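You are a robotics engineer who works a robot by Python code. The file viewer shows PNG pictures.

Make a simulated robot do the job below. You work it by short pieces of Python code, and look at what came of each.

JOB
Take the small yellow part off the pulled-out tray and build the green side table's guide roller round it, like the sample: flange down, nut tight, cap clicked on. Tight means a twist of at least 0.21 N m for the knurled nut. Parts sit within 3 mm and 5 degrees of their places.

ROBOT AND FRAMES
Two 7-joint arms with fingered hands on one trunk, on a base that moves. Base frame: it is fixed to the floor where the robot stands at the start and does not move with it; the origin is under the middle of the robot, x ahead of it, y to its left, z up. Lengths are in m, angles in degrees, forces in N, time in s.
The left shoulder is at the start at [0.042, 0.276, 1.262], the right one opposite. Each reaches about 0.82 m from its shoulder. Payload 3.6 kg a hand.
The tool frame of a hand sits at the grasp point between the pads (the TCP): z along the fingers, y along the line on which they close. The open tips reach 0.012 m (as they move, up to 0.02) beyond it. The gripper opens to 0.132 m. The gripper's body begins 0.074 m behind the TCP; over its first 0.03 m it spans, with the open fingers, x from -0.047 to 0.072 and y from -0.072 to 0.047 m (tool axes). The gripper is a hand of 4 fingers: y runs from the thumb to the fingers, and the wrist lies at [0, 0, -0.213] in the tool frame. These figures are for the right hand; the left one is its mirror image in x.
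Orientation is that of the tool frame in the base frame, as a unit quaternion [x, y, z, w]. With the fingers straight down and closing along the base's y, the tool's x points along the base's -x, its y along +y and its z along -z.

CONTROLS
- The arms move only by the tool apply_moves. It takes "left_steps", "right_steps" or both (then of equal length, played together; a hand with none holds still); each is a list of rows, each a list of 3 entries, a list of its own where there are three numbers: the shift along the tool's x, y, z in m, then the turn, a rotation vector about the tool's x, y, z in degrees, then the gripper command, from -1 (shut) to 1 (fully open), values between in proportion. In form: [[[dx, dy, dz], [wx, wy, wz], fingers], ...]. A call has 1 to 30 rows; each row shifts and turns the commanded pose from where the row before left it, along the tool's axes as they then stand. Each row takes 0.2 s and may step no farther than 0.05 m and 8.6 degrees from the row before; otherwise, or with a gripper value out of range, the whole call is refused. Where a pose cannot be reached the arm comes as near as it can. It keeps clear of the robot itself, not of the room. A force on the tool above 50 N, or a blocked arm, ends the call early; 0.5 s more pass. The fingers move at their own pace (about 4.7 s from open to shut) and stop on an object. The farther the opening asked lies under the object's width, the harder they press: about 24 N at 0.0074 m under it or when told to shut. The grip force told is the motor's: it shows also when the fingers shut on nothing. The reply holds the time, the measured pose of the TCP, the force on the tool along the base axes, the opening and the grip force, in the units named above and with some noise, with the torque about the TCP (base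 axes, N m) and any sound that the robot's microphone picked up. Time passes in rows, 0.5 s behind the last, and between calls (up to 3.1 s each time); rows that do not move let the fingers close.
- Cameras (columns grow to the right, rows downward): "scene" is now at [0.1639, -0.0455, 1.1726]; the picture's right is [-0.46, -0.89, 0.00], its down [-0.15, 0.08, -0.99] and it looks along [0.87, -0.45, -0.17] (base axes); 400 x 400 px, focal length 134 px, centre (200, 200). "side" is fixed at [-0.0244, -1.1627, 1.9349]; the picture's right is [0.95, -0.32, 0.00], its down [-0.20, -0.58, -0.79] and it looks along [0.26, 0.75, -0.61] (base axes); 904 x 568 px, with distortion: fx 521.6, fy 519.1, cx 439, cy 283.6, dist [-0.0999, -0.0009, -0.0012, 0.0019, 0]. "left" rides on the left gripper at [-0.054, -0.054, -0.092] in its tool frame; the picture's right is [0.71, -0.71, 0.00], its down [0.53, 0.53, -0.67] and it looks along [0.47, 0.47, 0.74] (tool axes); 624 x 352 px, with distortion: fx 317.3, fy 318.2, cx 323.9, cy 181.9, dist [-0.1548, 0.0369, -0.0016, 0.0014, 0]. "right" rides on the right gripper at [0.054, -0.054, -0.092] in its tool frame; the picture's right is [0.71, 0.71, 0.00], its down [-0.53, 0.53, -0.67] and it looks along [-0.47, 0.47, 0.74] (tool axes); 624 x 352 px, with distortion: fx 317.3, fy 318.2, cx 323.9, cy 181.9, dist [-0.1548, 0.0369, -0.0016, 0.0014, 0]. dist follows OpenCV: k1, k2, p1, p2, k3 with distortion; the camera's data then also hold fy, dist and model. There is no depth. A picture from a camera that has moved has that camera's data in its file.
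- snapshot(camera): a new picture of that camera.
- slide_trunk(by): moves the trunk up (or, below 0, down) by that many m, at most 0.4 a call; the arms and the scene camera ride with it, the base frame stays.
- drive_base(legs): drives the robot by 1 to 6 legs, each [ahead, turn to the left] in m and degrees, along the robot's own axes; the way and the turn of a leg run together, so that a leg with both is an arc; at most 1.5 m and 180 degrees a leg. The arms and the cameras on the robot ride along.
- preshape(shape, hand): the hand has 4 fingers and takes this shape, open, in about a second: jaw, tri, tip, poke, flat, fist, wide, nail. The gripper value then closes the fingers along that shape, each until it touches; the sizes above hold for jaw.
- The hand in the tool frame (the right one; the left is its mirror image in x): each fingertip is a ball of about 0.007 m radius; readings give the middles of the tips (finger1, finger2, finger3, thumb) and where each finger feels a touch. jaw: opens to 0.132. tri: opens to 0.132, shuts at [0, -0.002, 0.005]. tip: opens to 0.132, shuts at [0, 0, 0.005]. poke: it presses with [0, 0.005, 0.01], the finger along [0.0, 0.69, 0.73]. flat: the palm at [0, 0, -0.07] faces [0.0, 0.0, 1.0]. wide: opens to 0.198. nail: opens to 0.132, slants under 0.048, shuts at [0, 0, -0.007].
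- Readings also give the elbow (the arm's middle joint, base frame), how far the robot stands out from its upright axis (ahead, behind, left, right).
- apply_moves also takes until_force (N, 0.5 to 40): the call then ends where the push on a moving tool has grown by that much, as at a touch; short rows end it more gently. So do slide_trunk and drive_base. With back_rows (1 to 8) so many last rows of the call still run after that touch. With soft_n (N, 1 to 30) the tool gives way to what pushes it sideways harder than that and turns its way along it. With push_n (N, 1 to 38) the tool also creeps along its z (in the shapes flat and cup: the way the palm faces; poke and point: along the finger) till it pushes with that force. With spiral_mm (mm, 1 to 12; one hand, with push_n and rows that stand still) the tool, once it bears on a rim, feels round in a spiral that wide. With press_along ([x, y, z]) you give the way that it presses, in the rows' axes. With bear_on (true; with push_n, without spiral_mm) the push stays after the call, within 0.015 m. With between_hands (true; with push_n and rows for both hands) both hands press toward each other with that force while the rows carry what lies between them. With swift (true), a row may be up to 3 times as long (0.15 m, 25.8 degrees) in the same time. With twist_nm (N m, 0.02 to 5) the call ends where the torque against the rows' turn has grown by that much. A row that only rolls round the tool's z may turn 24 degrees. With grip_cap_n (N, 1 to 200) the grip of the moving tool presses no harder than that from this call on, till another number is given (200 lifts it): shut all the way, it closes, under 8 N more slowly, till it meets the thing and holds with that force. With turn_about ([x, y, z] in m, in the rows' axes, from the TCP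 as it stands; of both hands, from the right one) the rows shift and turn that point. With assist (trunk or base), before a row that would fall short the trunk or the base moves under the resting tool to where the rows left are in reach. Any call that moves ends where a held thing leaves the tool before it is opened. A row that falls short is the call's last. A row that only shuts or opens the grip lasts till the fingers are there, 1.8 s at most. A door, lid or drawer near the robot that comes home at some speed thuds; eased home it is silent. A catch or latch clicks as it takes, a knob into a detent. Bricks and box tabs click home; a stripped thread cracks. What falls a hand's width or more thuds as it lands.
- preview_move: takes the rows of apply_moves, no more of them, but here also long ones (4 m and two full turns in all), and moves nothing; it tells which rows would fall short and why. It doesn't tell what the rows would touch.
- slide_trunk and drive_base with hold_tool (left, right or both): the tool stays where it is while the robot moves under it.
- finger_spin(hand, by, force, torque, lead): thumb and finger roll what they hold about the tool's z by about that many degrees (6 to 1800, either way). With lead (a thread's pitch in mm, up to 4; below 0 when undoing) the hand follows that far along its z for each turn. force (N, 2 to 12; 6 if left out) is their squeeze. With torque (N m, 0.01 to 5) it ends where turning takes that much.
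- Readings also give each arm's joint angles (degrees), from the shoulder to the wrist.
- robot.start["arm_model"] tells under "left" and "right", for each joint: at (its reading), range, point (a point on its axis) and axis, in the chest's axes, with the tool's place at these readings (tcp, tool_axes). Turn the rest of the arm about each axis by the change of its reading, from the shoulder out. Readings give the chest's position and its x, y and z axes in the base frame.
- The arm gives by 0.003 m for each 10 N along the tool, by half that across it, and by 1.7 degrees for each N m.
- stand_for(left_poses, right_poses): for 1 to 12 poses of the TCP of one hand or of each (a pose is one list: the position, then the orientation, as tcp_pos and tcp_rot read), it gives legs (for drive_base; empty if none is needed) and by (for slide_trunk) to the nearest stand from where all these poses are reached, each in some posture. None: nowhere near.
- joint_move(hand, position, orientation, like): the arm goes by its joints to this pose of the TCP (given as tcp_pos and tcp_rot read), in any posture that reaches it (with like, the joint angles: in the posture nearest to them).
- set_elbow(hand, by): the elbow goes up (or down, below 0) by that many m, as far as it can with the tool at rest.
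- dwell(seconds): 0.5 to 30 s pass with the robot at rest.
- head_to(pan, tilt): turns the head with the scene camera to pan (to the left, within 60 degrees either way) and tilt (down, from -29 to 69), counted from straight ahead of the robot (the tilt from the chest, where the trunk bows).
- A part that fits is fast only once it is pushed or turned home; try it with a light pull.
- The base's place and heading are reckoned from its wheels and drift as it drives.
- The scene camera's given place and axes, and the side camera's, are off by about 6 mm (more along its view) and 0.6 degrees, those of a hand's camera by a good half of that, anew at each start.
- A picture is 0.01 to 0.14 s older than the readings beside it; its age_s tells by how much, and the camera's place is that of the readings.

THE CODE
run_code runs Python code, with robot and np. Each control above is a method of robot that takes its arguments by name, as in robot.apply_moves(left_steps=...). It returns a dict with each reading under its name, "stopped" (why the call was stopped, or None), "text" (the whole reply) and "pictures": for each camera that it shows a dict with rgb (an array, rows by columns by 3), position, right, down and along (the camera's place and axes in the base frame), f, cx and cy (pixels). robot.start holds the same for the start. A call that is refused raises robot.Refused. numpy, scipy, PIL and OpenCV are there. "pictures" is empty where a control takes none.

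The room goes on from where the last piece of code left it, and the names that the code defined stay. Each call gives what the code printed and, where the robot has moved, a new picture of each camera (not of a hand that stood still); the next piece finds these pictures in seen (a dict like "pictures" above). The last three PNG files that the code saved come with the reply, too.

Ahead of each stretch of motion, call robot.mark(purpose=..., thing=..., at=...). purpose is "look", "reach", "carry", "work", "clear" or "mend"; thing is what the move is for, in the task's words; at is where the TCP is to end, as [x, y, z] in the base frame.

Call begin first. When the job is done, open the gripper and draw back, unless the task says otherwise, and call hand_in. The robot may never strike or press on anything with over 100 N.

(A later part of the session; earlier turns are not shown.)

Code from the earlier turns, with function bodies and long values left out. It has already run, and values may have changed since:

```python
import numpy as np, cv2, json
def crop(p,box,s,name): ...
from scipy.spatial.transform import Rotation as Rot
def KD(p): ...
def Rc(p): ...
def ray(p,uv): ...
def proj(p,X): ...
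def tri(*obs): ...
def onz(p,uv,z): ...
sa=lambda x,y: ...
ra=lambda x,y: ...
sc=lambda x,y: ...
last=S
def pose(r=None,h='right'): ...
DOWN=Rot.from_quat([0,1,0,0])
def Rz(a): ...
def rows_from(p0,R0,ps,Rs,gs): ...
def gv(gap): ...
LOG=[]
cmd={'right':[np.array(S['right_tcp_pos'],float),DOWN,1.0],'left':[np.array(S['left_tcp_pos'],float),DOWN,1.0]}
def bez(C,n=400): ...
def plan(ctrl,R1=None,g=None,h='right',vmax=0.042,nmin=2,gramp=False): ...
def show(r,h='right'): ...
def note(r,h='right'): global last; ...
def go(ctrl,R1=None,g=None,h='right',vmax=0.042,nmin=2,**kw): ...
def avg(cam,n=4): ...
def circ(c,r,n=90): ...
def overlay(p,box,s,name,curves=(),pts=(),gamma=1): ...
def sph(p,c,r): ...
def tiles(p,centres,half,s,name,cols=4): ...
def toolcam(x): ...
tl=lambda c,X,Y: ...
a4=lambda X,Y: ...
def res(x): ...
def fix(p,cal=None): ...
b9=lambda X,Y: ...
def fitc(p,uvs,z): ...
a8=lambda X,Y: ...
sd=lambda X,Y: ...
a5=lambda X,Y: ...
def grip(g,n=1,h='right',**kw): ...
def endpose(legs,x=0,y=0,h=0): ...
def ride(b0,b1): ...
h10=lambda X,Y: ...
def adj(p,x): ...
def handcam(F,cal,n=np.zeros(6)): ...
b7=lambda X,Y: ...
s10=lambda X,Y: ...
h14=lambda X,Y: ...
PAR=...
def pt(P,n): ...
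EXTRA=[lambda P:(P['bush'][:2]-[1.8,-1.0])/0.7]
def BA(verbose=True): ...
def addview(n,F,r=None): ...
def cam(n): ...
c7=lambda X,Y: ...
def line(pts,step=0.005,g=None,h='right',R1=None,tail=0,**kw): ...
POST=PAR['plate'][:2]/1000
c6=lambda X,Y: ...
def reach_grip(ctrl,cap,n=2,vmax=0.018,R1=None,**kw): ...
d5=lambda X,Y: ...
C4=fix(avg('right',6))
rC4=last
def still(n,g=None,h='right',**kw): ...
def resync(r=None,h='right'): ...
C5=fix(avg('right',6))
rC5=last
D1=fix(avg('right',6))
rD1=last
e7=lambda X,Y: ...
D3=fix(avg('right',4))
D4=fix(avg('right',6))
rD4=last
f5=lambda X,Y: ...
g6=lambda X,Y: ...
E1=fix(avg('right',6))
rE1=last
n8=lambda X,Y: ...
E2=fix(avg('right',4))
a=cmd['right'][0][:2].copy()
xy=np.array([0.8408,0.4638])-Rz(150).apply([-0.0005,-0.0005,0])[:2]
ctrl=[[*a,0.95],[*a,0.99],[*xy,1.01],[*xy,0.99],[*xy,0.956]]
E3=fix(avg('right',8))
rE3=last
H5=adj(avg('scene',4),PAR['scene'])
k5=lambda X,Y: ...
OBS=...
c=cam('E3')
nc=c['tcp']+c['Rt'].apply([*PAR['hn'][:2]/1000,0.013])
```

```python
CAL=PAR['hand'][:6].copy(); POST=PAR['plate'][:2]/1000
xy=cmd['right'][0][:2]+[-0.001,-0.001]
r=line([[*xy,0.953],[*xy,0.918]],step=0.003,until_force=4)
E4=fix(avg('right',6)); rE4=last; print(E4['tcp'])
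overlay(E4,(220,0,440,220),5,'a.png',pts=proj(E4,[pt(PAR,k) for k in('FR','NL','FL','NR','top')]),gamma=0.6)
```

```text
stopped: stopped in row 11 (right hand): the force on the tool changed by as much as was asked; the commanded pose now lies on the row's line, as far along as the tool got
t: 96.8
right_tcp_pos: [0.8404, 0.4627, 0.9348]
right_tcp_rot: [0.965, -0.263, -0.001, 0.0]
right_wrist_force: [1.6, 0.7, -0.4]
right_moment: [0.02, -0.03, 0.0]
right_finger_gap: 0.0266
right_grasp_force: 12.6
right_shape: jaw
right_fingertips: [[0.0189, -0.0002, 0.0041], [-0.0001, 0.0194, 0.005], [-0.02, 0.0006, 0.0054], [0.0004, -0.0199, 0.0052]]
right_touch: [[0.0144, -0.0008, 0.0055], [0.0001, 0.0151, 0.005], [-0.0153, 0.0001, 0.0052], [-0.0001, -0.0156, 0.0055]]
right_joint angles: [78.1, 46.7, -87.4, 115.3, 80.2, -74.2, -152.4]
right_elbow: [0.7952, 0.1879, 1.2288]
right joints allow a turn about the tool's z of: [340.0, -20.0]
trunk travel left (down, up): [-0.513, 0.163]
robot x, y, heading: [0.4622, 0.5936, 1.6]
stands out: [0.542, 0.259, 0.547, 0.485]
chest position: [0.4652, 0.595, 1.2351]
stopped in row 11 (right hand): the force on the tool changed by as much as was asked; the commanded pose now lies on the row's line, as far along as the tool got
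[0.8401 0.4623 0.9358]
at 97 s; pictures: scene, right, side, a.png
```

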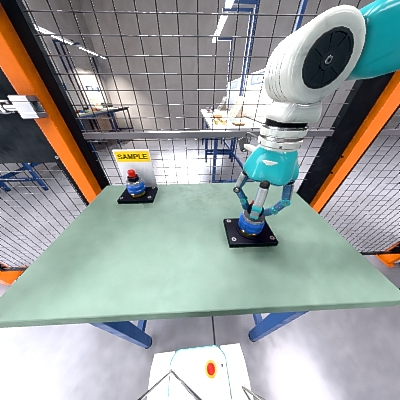

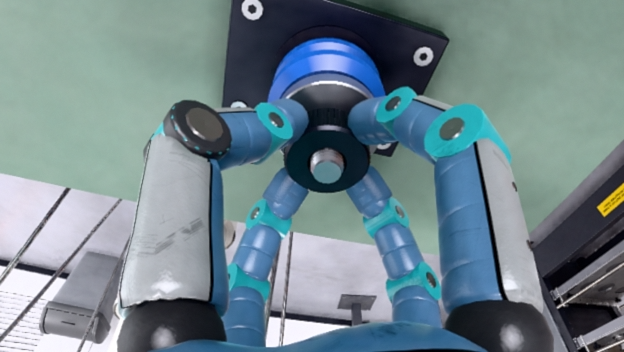

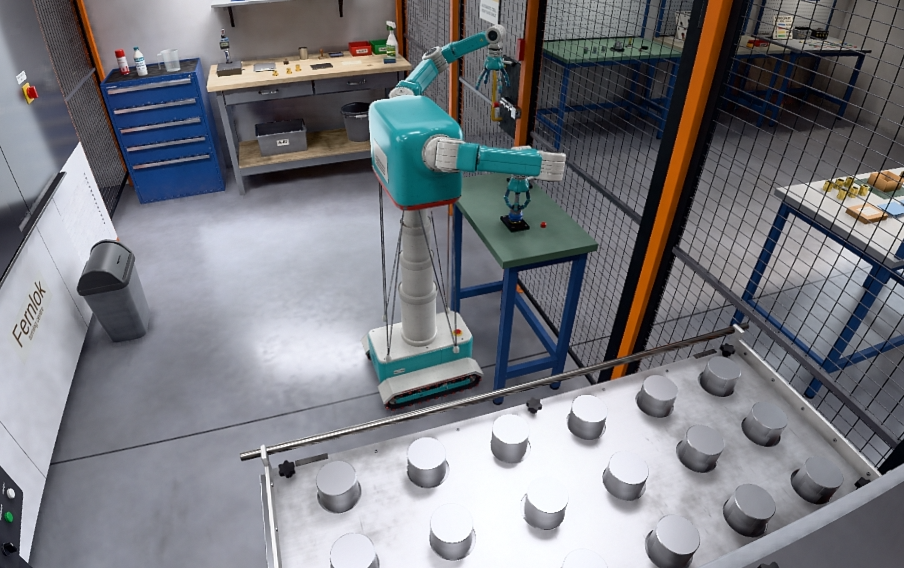

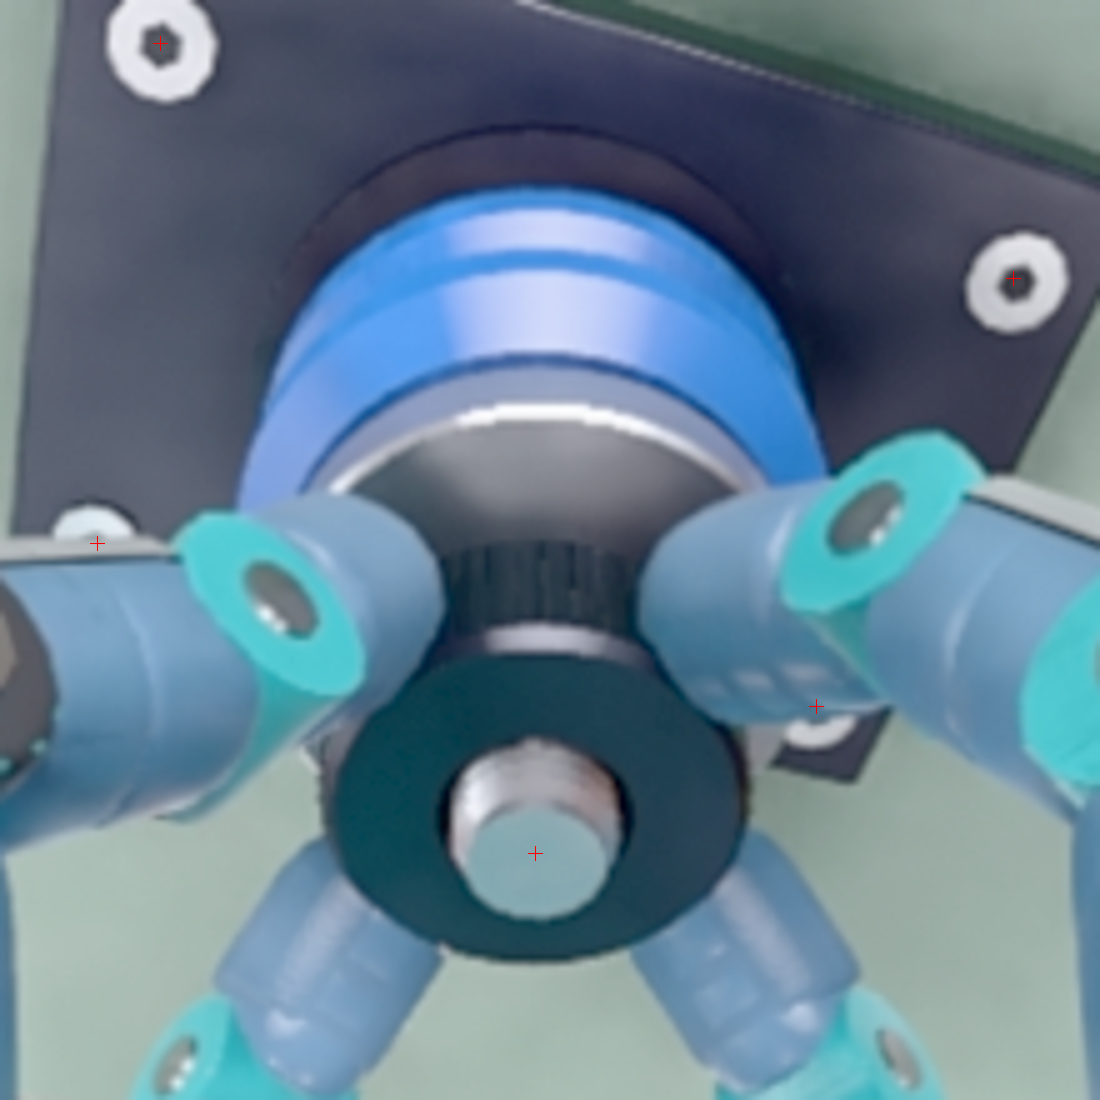

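```python
def roll(angs,g=None,pre=(),post=(),**kw):
    g=cmd['right'][2] if g is None else g
    rows=list(pre)+[[[0,0,0],[0,0,float(a)],g] for a in angs]+list(post)
    r=robot.apply_moves(right_steps=rows,**kw); cmd['right'][2]=rows[-1][2]
    global last; last=r; LOG.append(r)
    yaw=(Rot.from_quat(r['right_tcp_rot'])*DOWN.inv()).as_euler('zyx',degrees=True)[0]
    cmd['right'][1]=Rz(yaw)
    print('stopped:',r['stopped'],'yaw',round(yaw,1))
    for l in r['text'].split('\n'):
        if not l.startswith(('left_','chest','head','stands','robot x','trunk','right_elbow','right_shape','right_tcp_rot')): print(' ',l)
    return r
robot.mark(purpose='work',thing='knurled nut',at=[*xy,0.925])
r=roll([24]*13,push_n=3,twist_nm=0.25)
E5=fix(avg('right',4)); print(E5['tcp'])
overlay(E5,(220,0,440,220),5,'a.png',pts=proj(E5,[pt(PAR,k) for k in('FR','NL','FL','NR','top')]),gamma=0.6)
```

```text
stopped: None yaw -162.5
  t: 100.5
  right_tcp_pos: [0.8392, 0.4626, 0.9332]
  right_wrist_force: [1.4, 2.5, 0.6]
  right_moment: [0.01, 0.03, 0.03]
  right_finger_gap: 0.0272
  right_grasp_force: 12.2
  right_fingertips: [[0.0194, 0.0002, 0.0049], [-0.0001, 0.0194, 0.005], [-0.02, 0.0006, 0.0054], [0.0004, -0.0199, 0.0052]]
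  right_touch: [[0.0168, 0.0011, 0.0055], [0.0009, 0.0157, 0.0045], [-0.016, 0.0, 0.0058], [0.0001, -0.0153, 0.0046]]
  right_joint angles: [52.2, 38.5, -56.7, 114.8, 65.8, -100.5, 151.5]
  right joints allow a turn about the tool's z of: [30.0, -330.0]
[0.8392 0.4629 0.9339]
at 100 s; pictures: scene, right, side, a.png
```

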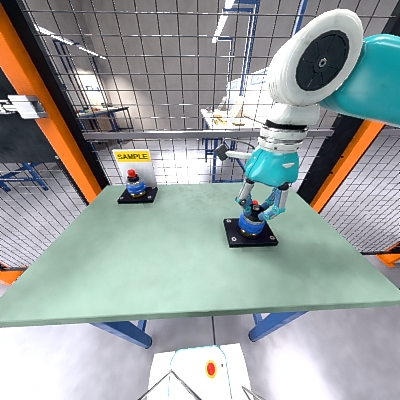

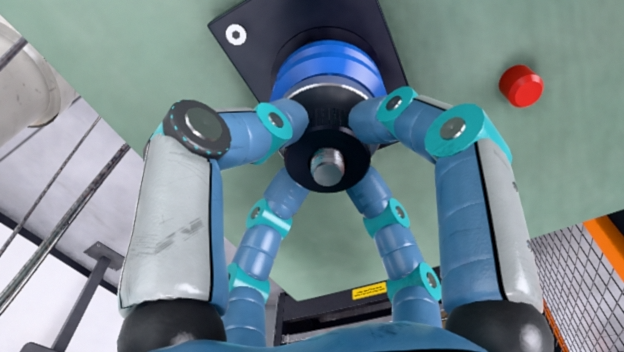

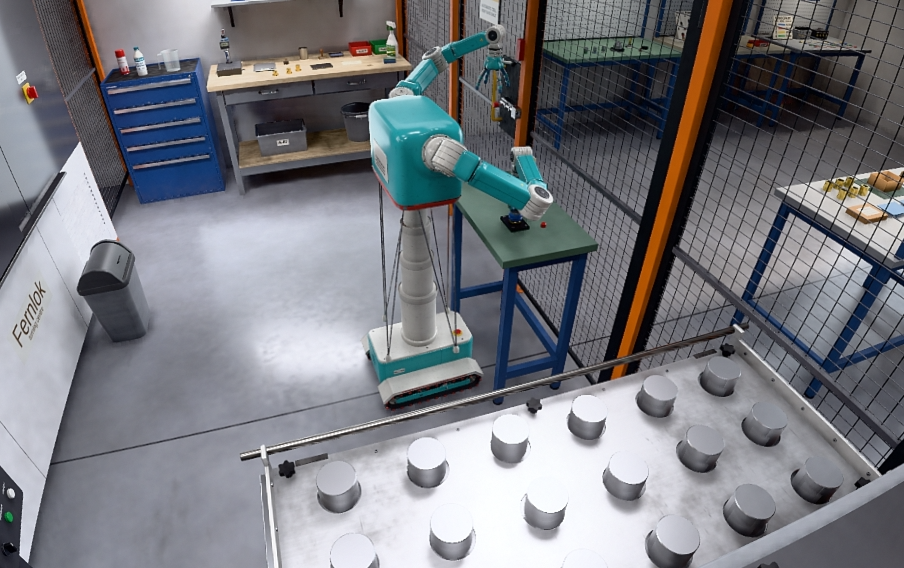

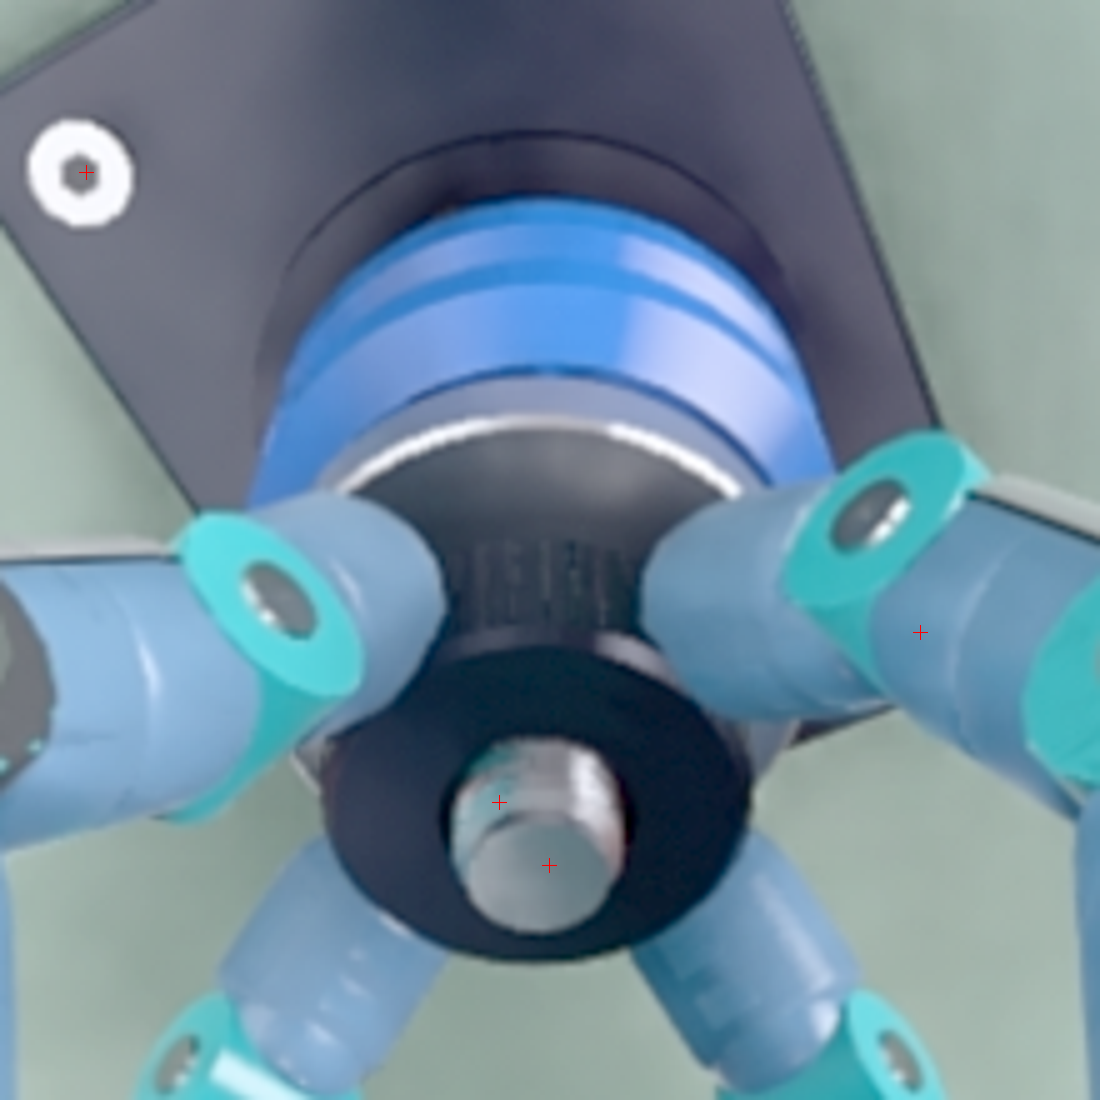

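```python
def rewind(total,shift,cap=12):
    R=cmd['right'][1]; d=R.inv().apply(shift).tolist(); go_=gv(0.040)
    rest=total-8; n=int(np.ceil(rest/24)); 
    return roll([-rest/n]*n,g=go_,pre=[[[0,0,0],[0,0,0],go_],[d,[0,0,-8],go_]],post=[[[0,0,0],[0,0,0],-1]],grip_cap_n=cap)
def nutview(name):
    F=fix(avg('right',4)); print('camtcp',F['tcp']); overlay(F,(270,60,390,215),7,name,gamma=0.55); return F
r=rewind(288,[0.0003,0.0004,0.0012])
N1=nutview('a.png')
r=roll([24]*12,push_n=3,twist_nm=0.2)
N2=nutview('b.png')
```

```text
stopped: None yaw 125.5
  t: 105.8
  right_tcp_pos: [0.8419, 0.462, 0.9322]
  right_wrist_force: [-0.5, 0.1, 0.1]
  right_moment: [0.02, 0.04, 0.03]
  right_finger_gap: 0.0274
  right_grasp_force: 8.0
  right_fingertips: [[0.0188, -0.0009, 0.0049], [-0.0001, 0.0206, 0.0052], [-0.021, 0.0003, 0.0048], [-0.0003, -0.0189, 0.0046]]
  right_touch: [[0.0156, 0.0012, 0.0047], [-0.001, 0.0169, 0.0055], [-0.017, 0.0008, 0.0053], [0.0001, -0.0154, 0.0049]]
  right_joint angles: [74.2, 46.2, -83.1, 114.8, 78.5, -77.5, -129.4]
  right joints allow a turn about the tool's z of: [310.0, -40.0]
camtcp [0.8416 0.4616 0.9332]
stopped: None yaw -162.5
  t: 109.1
  right_tcp_pos: [0.8406, 0.4642, 0.9292]
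  right_wrist_force: [-3.7, 1.1, 2.1]
  right_moment: [0.0, 0.04, 0.01]
  right_finger_gap: 0.0265
  right_grasp_force: 12.0
  right_fingertips: [[0.0188, -0.0009, 0.0049], [-0.0003, 0.0199, 0.0058], [-0.0201, -0.0003, 0.0054], [-0.0003, -0.0189, 0.0046]]
  right_touch: [[0.0139, 0.0008, 0.0053], [-0.0006, 0.0161, 0.0045], [-0.017, 0.0001, 0.0051], [0.0, -0.0156, 0.0048]]
  right_joint angles: [48.6, 35.8, -52.5, 114.0, 62.9, -104.3, 149.1]
  right joints allow a turn about the tool's z of: [30.0, -330.0]
camtcp [0.8388 0.4635 0.9304]
at 109 s; pictures: scene, side, a.png, b.png
```

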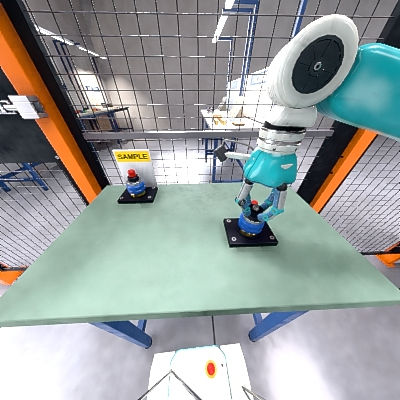

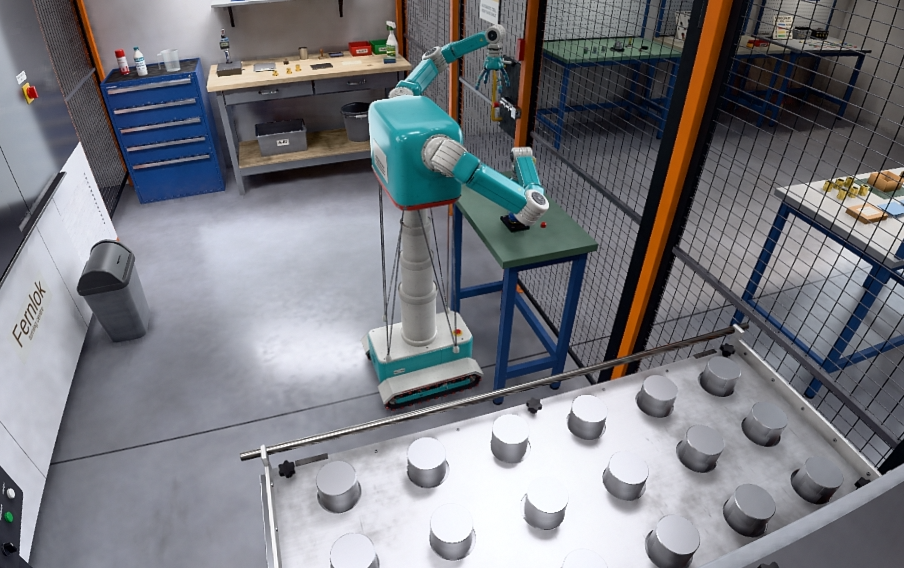

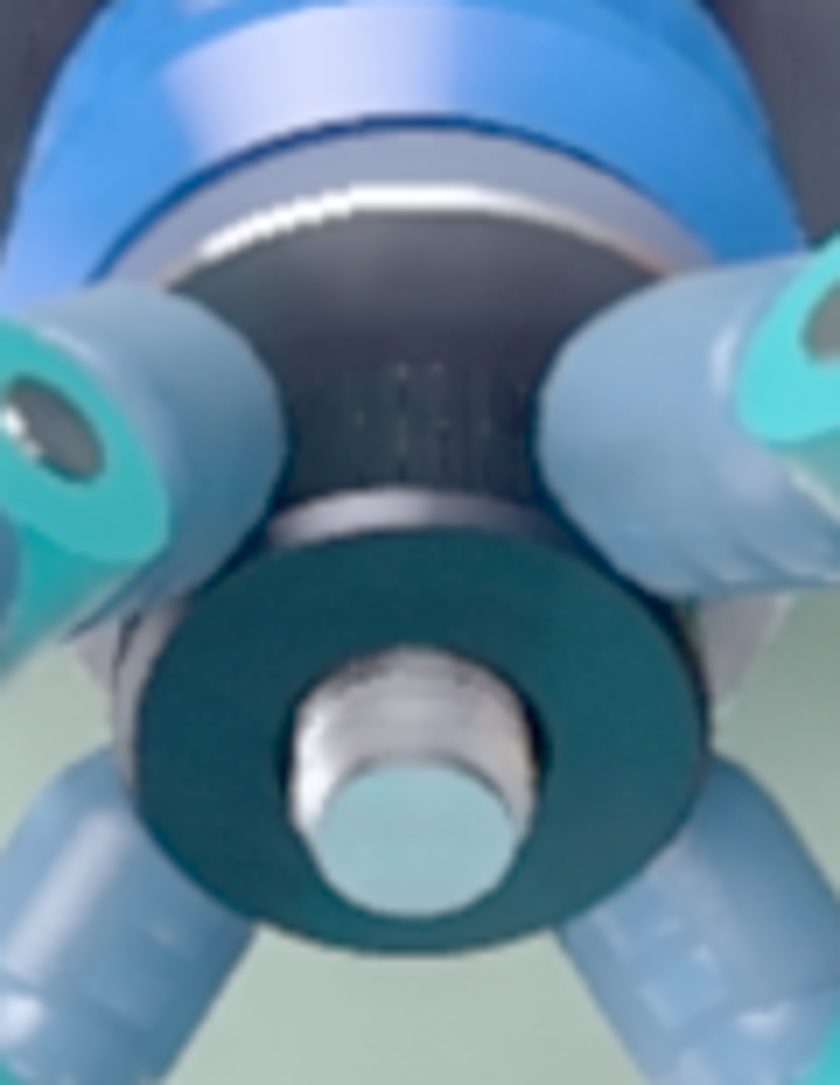

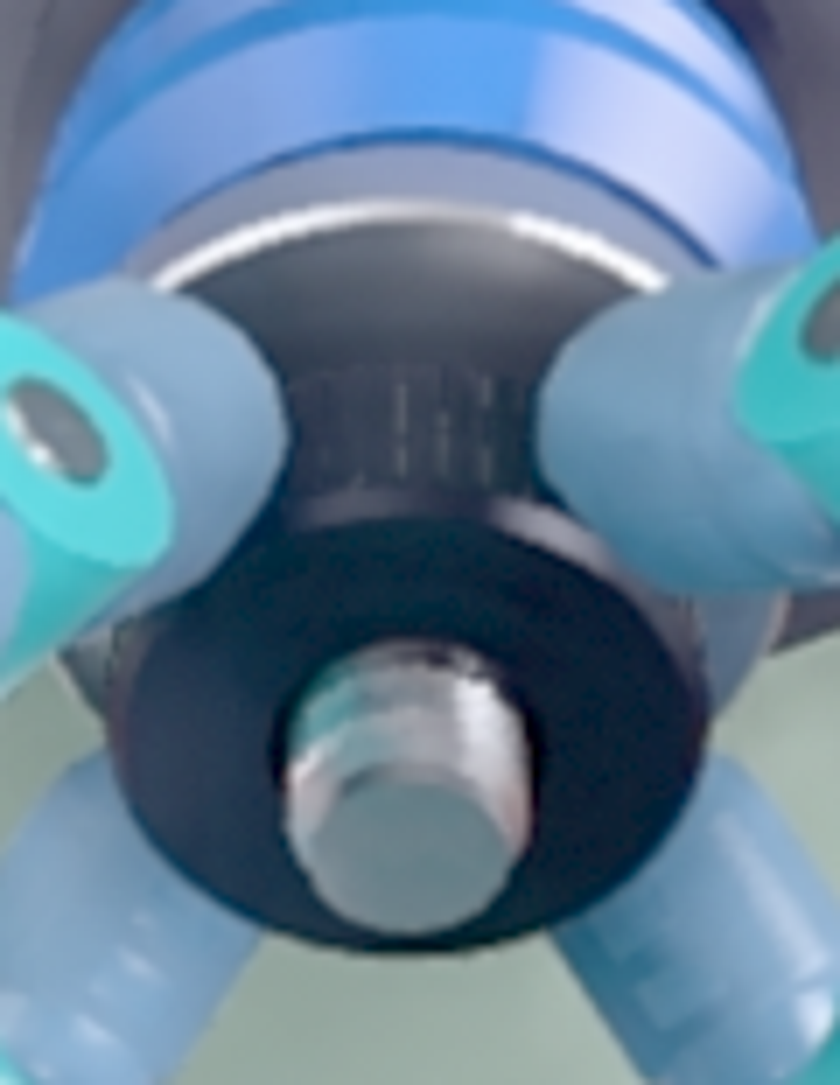

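```python
r=rewind(317,[-0.0005,0.0001,0.003])
r=roll([24]*11,push_n=2,twist_nm=0.2)
N3=nutview('a.png')
if not r['stopped']:
    r=rewind(264,[0,0,0.0012])
    r=roll([24]*11,push_n=2,twist_nm=0.2)
    N4=nutview('b.png')
```

```text
stopped: None yaw 154.5
  t: 114.6
  right_tcp_pos: [0.8406, 0.4624, 0.9333]
  right_wrist_force: [-0.3, 0.9, -0.6]
  right_moment: [-0.03, 0.01, 0.0]
  right_finger_gap: 0.0259
  right_grasp_force: 10.6
  right_fingertips: [[0.0188, -0.0009, 0.0049], [-0.0003, 0.0199, 0.0058], [-0.0201, 0.0004, 0.0056], [-0.0003, -0.0189, 0.0046]]
  right_touch: [[0.0149, 0.0006, 0.0048], [0.0, 0.0164, 0.0049], [-0.017, 0.0005, 0.0055], [0.0007, -0.0161, 0.0047]]
  right_joint angles: [75.5, 46.4, -84.6, 115.0, 79.0, -76.5, -158.0]
  right joints allow a turn about the tool's z of: [340.0, -10.0]
stopped: None yaw -109.6
  t: 117.9
  right_tcp_pos: [0.8408, 0.4635, 0.9306]
  right_wrist_force: [-2.3, 2.3, 2.5]
  right_moment: [-0.05, 0.01, 0.07]
  right_finger_gap: 0.0267
  right_grasp_force: 11.7
  right_fingertips: [[0.0188, -0.0009, 0.0049], [-0.0003, 0.0199, 0.0058], [-0.0197, -0.0001, 0.0047], [0.0005, -0.0199, 0.0054]]
  right_touch: [[0.0149, 0.0008, 0.0054], [-0.0004, 0.0165, 0.0048], [-0.0159, 0.0001, 0.0048], [-0.0004, -0.0151, 0.0048]]
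  right_joint angles: [54.0, 39.5, -59.2, 114.6, 66.9, -98.1, 99.5]
  right joints allow a turn about the tool's z of: [80.0, -280.0]
camtcp [0.8391 0.4634 0.9314]
stopped: None yaw 154.6
  t: 122.9
  right_tcp_pos: [0.8408, 0.4623, 0.9303]
  right_wrist_force: [0.0, 0.6, -0.4]
  right_moment: [0.07, -0.01, 0.06]
  right_finger_gap: 0.0246
  right_grasp_force: 8.7
  right_fingertips: [[0.0188, -0.0009, 0.0049], [-0.0003, 0.0199, 0.0058], [-0.0206, -0.0001, 0.0065], [-0.0002, -0.019, 0.0068]]
  right_touch: [[0.015, 0.0008, 0.0041], [-0.0009, 0.0167, 0.0049], [-0.0177, 0.0005, 0.0063], [0.0, -0.0157, 0.0062]]
  right_joint angles: [74.0, 46.1, -83.2, 114.9, 78.0, -77.6, -158.2]
  right joints allow a turn about the tool's z of: [340.0, -10.0]
stopped: None yaw -109.5
  t: 126.0
  right_tcp_pos: [0.8391, 0.4627, 0.9295]
  right_wrist_force: [-2.3, 2.0, 0.0]
  right_moment: [0.01, 0.02, 0.04]
  right_finger_gap: 0.0252
  right_grasp_force: 12.1
  right_fingertips: [[0.0188, -0.0009, 0.0049], [-0.0003, 0.0199, 0.0058], [-0.0196, 0.0003, 0.0054], [-0.0002, -0.0199, 0.0051]]
  right_touch: [[0.0158, -0.0004, 0.0048], [-0.0004, 0.0158, 0.0049], [-0.0162, 0.0006, 0.005], [0.0011, -0.0166, 0.0047]]
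  right_joint angles: [51.2, 37.9, -56.2, 114.3, 65.1, -100.8, 97.8]
  right joints allow a turn about the tool's z of: [80.0, -280.0]
camtcp [0.841  0.4628 0.9302]
at 126 s; pictures: scene, right, side, a.png, b.png
```

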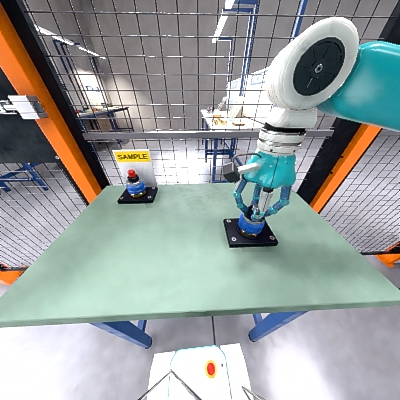

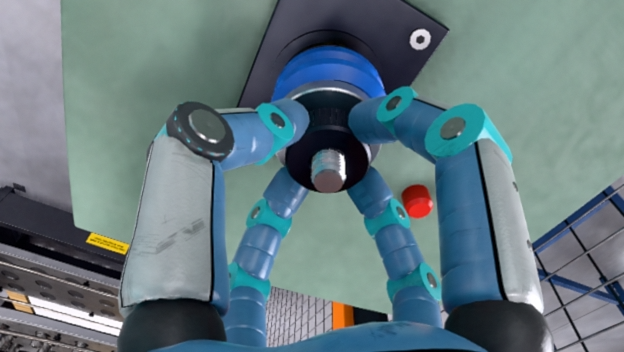

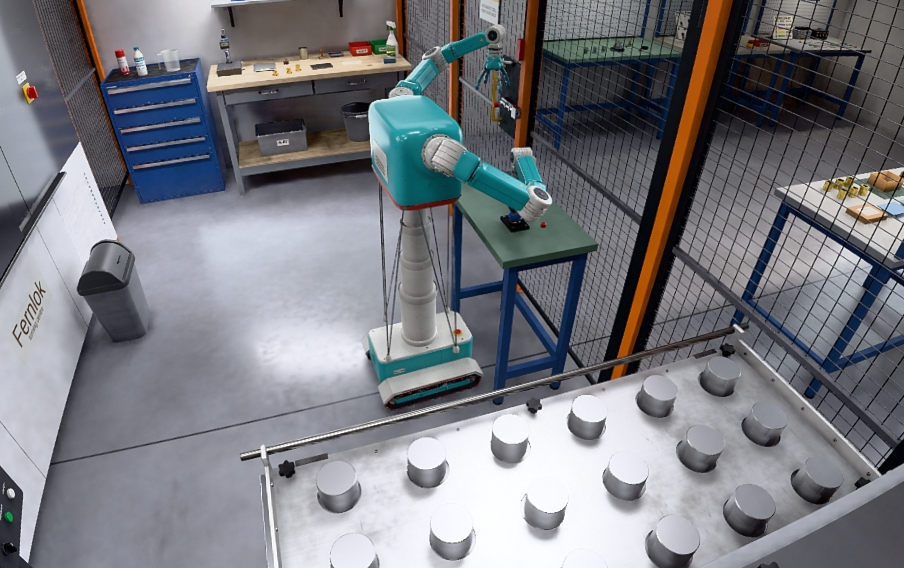

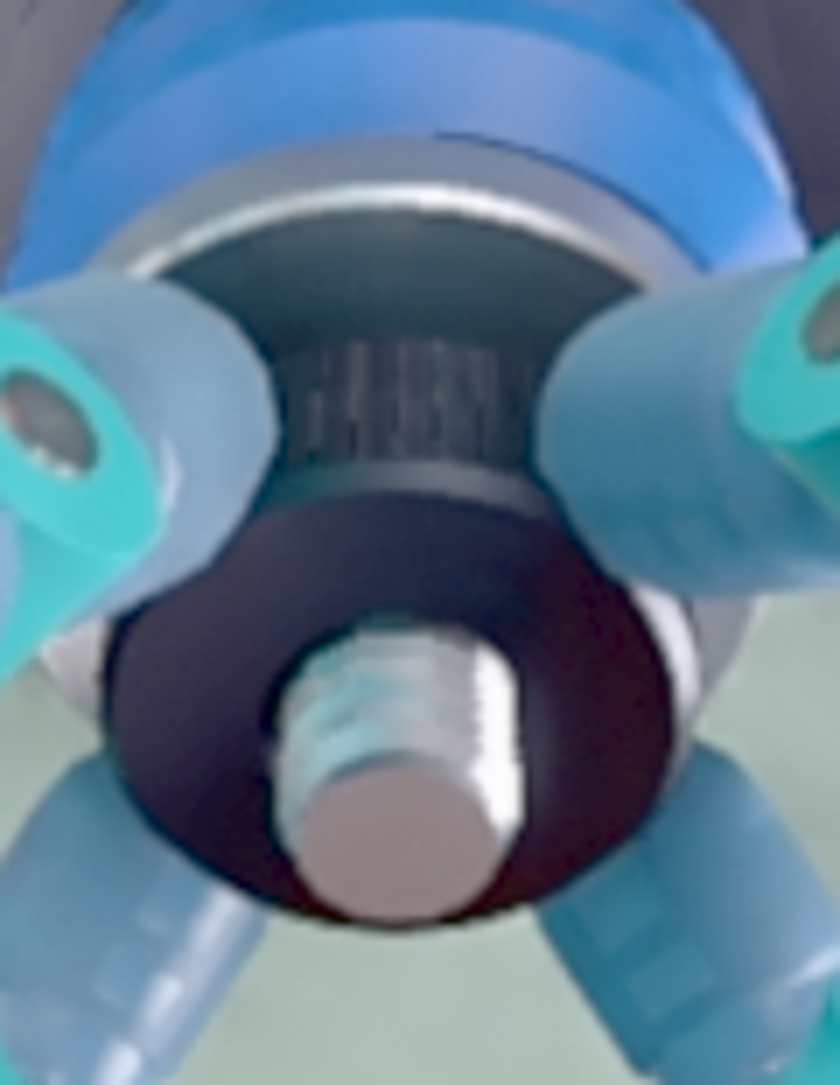

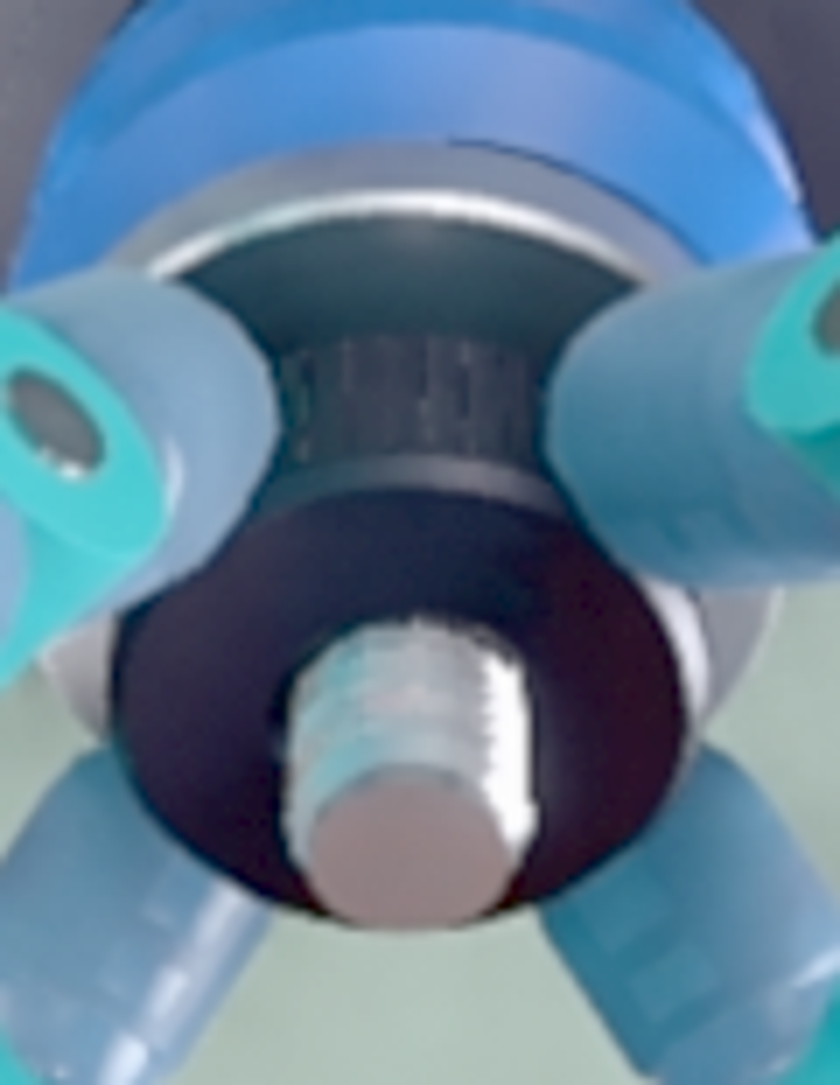

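```python
m7=lambda X,Y:(270+X/7,60+Y/7)
def zon(F,uv,c,r,near=True):
    o,d=ray(F,uv); a=d[:2]@d[:2]; b=2*d[:2]@(o[:2]-c); cc=(o[:2]-c)@(o[:2]-c)-r*r
    t=(-b+(-1 if near else 1)*np.sqrt(max(b*b-4*a*cc,0)))/(2*a); return round(o[2]+t*d[2],4)
for F,top_,w,nb_,nt in [(N2,(411,857),(415,199),(415,366),(415,484)),(N3,(399,843),(405,181),(405,340),(405,459)),(N4,(410,854),(410,189),(410,335),(410,452))]:
    c=onz(F,m7(*top_),0.9394)[:2]
    print(c,'washer edge',zon(F,m7(*w),c,0.0231),'nut low edge',zon(F,m7(*nb_),c,0.0157),'nut up edge',zon(F,m7(*nt),c,0.0157))
```

```text
[0.8381 0.4625] washer edge 0.9148 nut low edge 0.9189 nut up edge 0.9303
[0.839 0.462] washer edge 0.9137 nut low edge 0.9172 nut up edge 0.9291
[0.8412 0.462 ] washer edge 0.9142 nut low edge 0.9161 nut up edge 0.9278
at 126 s; pictures: none, as the robot has not moved
```

```python
r=rewind(264,[-0.0003,0.0002,0.0008])
r=roll([16.5]*16,push_n=2,twist_nm=0.15)
N5=nutview('a.png')
```

```text
stopped: None yaw 154.5
  t: 130.8
  right_tcp_pos: [0.8411, 0.4609, 0.9283]
  right_wrist_force: [-0.1, -0.7, 0.3]
  right_moment: [0.0, 0.0, 0.02]
  right_finger_gap: 0.0288
  right_grasp_force: 9.5
  right_fingertips: [[0.0188, -0.0009, 0.0049], [0.0003, 0.019, 0.0044], [-0.0225, -0.0003, 0.0046], [0.0006, -0.0216, 0.0046]]
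  right_touch: [[0.0135, -0.0009, 0.0044], [-0.0011, 0.0148, 0.0058], [-0.0169, -0.0014, 0.0052], [-0.0008, -0.0178, 0.0049]]
  right_joint angles: [72.2, 46.1, -81.6, 115.1, 76.7, -78.9, -158.5]
  right joints allow a turn about the tool's z of: [340.0, -10.0]
stopped: None yaw -109.4
  t: 134.5
  right_tcp_pos: [0.8408, 0.4619, 0.9273]
  right_wrist_force: [1.1, 3.2, 2.8]
  right_moment: [0.03, -0.03, 0.04]
  right_finger_gap: 0.0298
  right_grasp_force: 11.8
  right_fingertips: [[0.019, -0.0002, 0.0042], [0.0003, 0.019, 0.0044], [-0.0204, -0.0003, 0.0047], [0.0, -0.0195, 0.0052]]
  right_touch: [[0.0151, 0.0004, 0.0048], [0.0006, 0.0152, 0.0048], [-0.0176, 0.0007, 0.0048], [0.0003, -0.0163, 0.0047]]
  right_joint angles: [48.4, 36.1, -53.3, 114.2, 62.2, -103.6, 96.1]
  right joints allow a turn about the tool's z of: [80.0, -280.0]
camtcp [0.8409 0.4627 0.928 ]
at 134 s; pictures: scene, right, side, a.png
```

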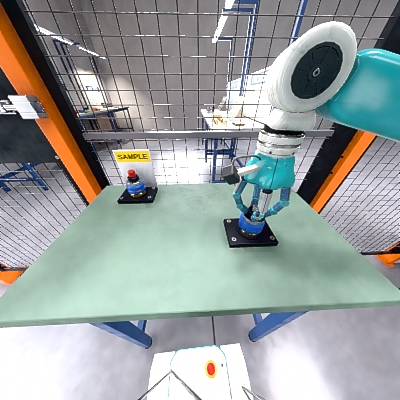

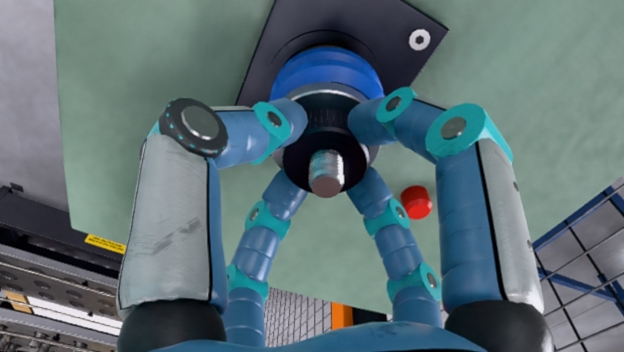

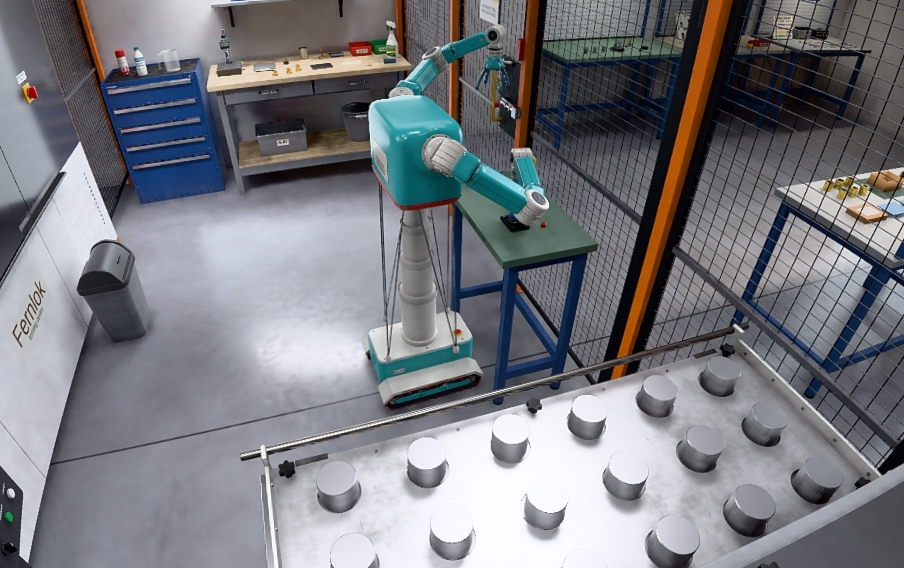

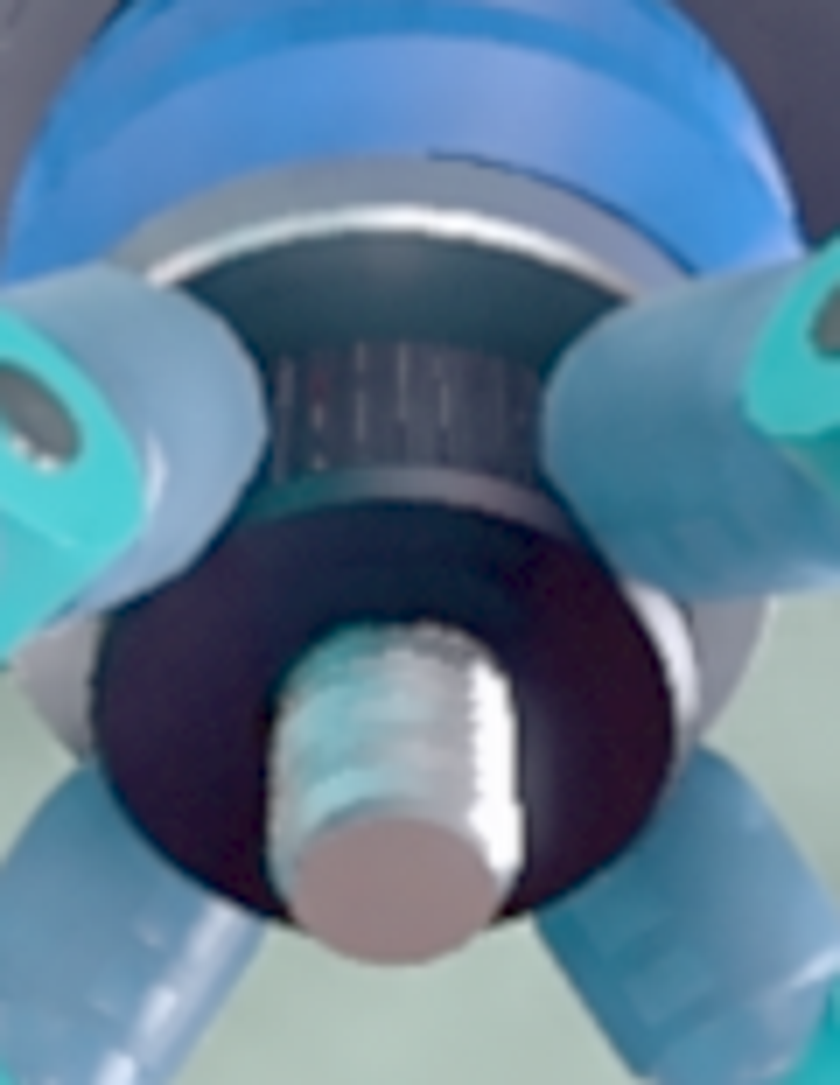

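```python
r=rewind(264,[0.0,0.0006,0.0016])
r=roll([16.5]*16,push_n=2,twist_nm=0.15)
N6=nutview('a.png')
```

```text
stopped: None yaw 154.6
  t: 139.8
  right_tcp_pos: [0.8406, 0.4618, 0.9277]
  right_wrist_force: [0.6, -0.1, 0.1]
  right_moment: [0.03, -0.01, -0.03]
  right_finger_gap: 0.0276
  right_grasp_force: 9.0
  right_fingertips: [[0.0187, -0.0001, 0.0044], [-0.0003, 0.0203, 0.0049], [-0.0204, -0.0003, 0.0047], [0.0003, -0.0193, 0.0052]]
  right_touch: [[0.0149, 0.0001, 0.0045], [0.0003, 0.0158, 0.0048], [-0.0154, 0.0005, 0.0048], [-0.0007, -0.0148, 0.0048]]
  right_joint angles: [72.6, 45.7, -82.4, 114.7, 76.9, -78.2, -158.4]
  right joints allow a turn about the tool's z of: [340.0, -10.0]
stopped: stopped in row 7 (right hand): the torque grew by the amount asked; the commanded pose is now the measured one yaw 62.9
  t: 141.7
  right_tcp_pos: [0.8398, 0.4617, 0.9264]
  right_wrist_force: [0.4, 0.5, 1.3]
  right_moment: [-0.02, 0.04, -0.13]
  right_finger_gap: 0.028
  right_grasp_force: 12.0
  right_fingertips: [[0.0184, 0.0004, 0.0037], [-0.0003, 0.0203, 0.0049], [-0.0204, -0.0003, 0.0047], [0.0003, -0.0193, 0.0052]]
  right_touch: [[0.0147, -0.0006, 0.0038], [-0.0001, 0.0171, 0.0052], [-0.0159, -0.0001, 0.0055], [0.0001, -0.015, 0.0055]]
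  right_joint angles: [65.4, 44.5, -74.2, 114.8, 73.2, -84.9, -68.5]
  right joints allow a turn about the tool's z of: [250.0, -100.0]
  stopped in row 7 (right hand): the torque grew by the amount asked; the commanded pose is now the measured one
camtcp [0.8387 0.4614 0.9266]
at 142 s; pictures: scene, right, side, a.png
```

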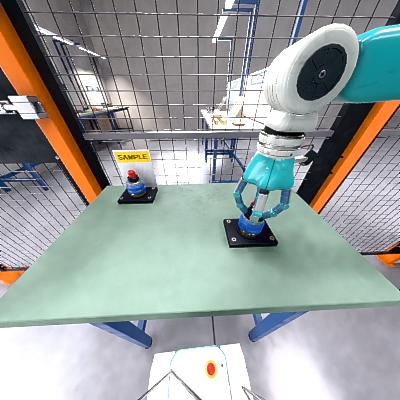

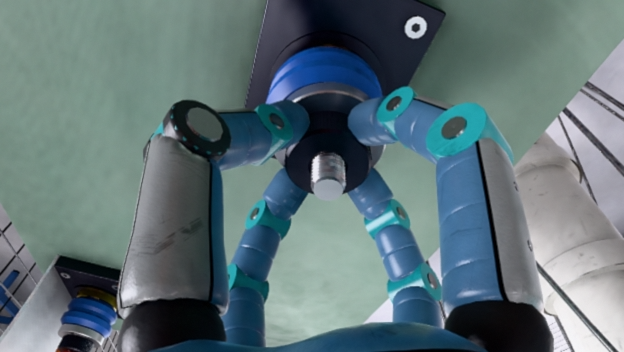

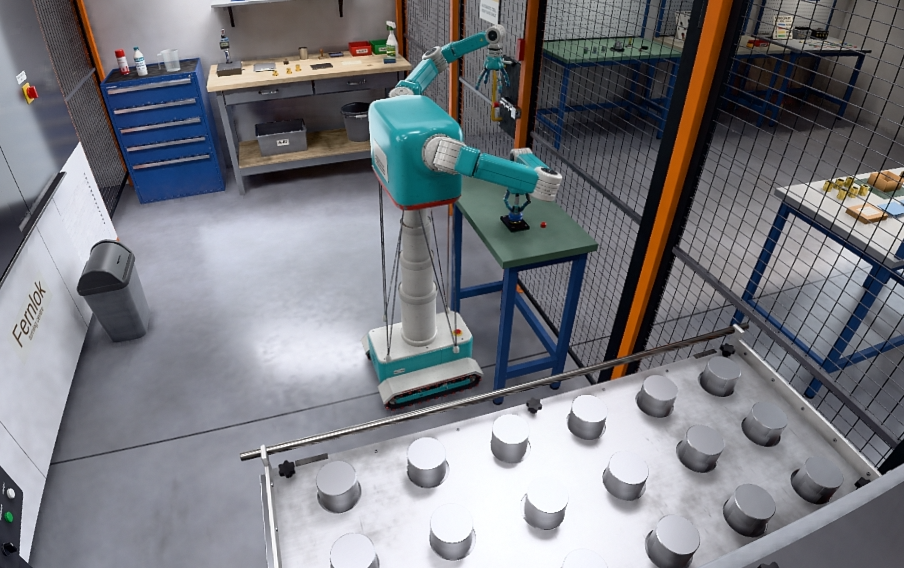

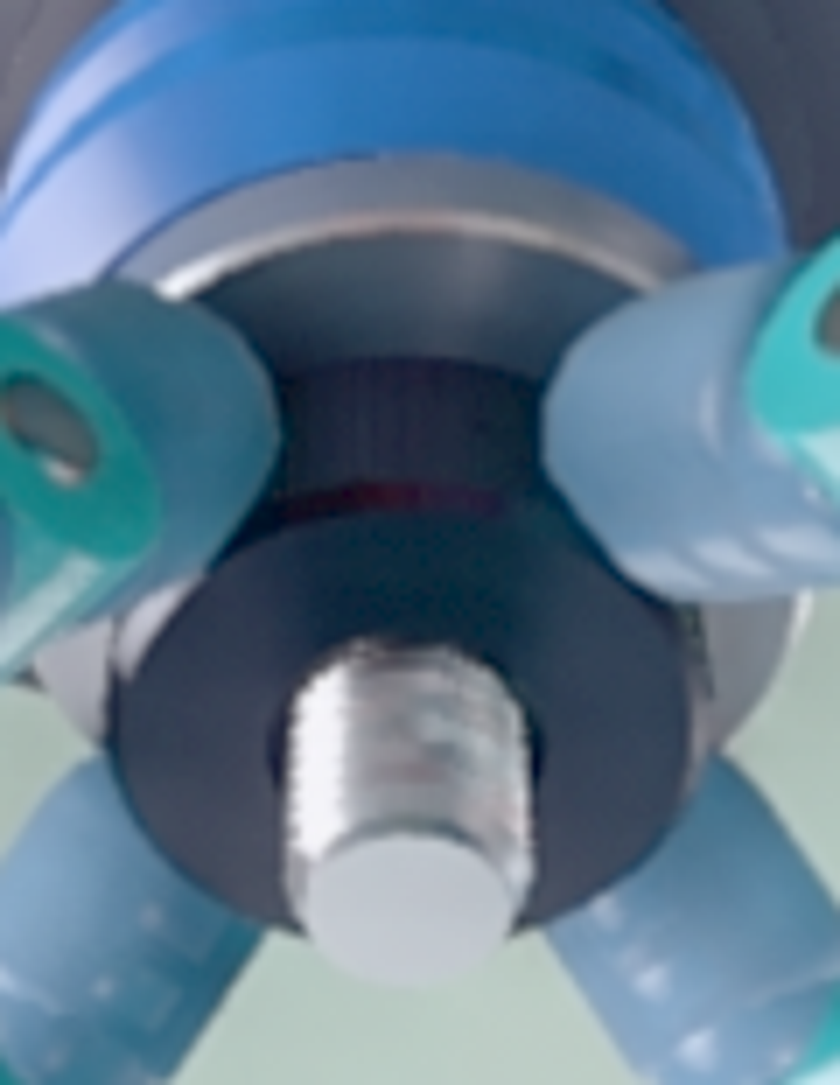

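```python
r=roll([2]*3,pre=[[[0,0,0],[0,0,0],-1]],grip_cap_n=22,twist_nm=0.42)
```

```text
stopped: None yaw 57.5
  t: 143.2
  right_tcp_pos: [0.8399, 0.4616, 0.9261]
  right_wrist_force: [0.8, -0.5, 0.2]
  right_moment: [0.03, 0.01, 0.1]
  right_finger_gap: 0.028
  right_grasp_force: 22.0
  right_fingertips: [[0.0184, 0.0004, 0.0037], [-0.0003, 0.0203, 0.0049], [-0.0204, -0.0003, 0.0047], [0.0007, -0.0191, 0.0036]]
  right_touch: [[0.0159, -0.0004, 0.0038], [0.0001, 0.0157, 0.005], [-0.0161, 0.0001, 0.0045], [-0.0006, -0.015, 0.0044]]
  right_joint angles: [64.9, 44.4, -73.6, 114.7, 73.1, -85.3, -63.3]
  right joints allow a turn about the tool's z of: [250.0, -110.0]
at 143 s; pictures: scene, right, side
```

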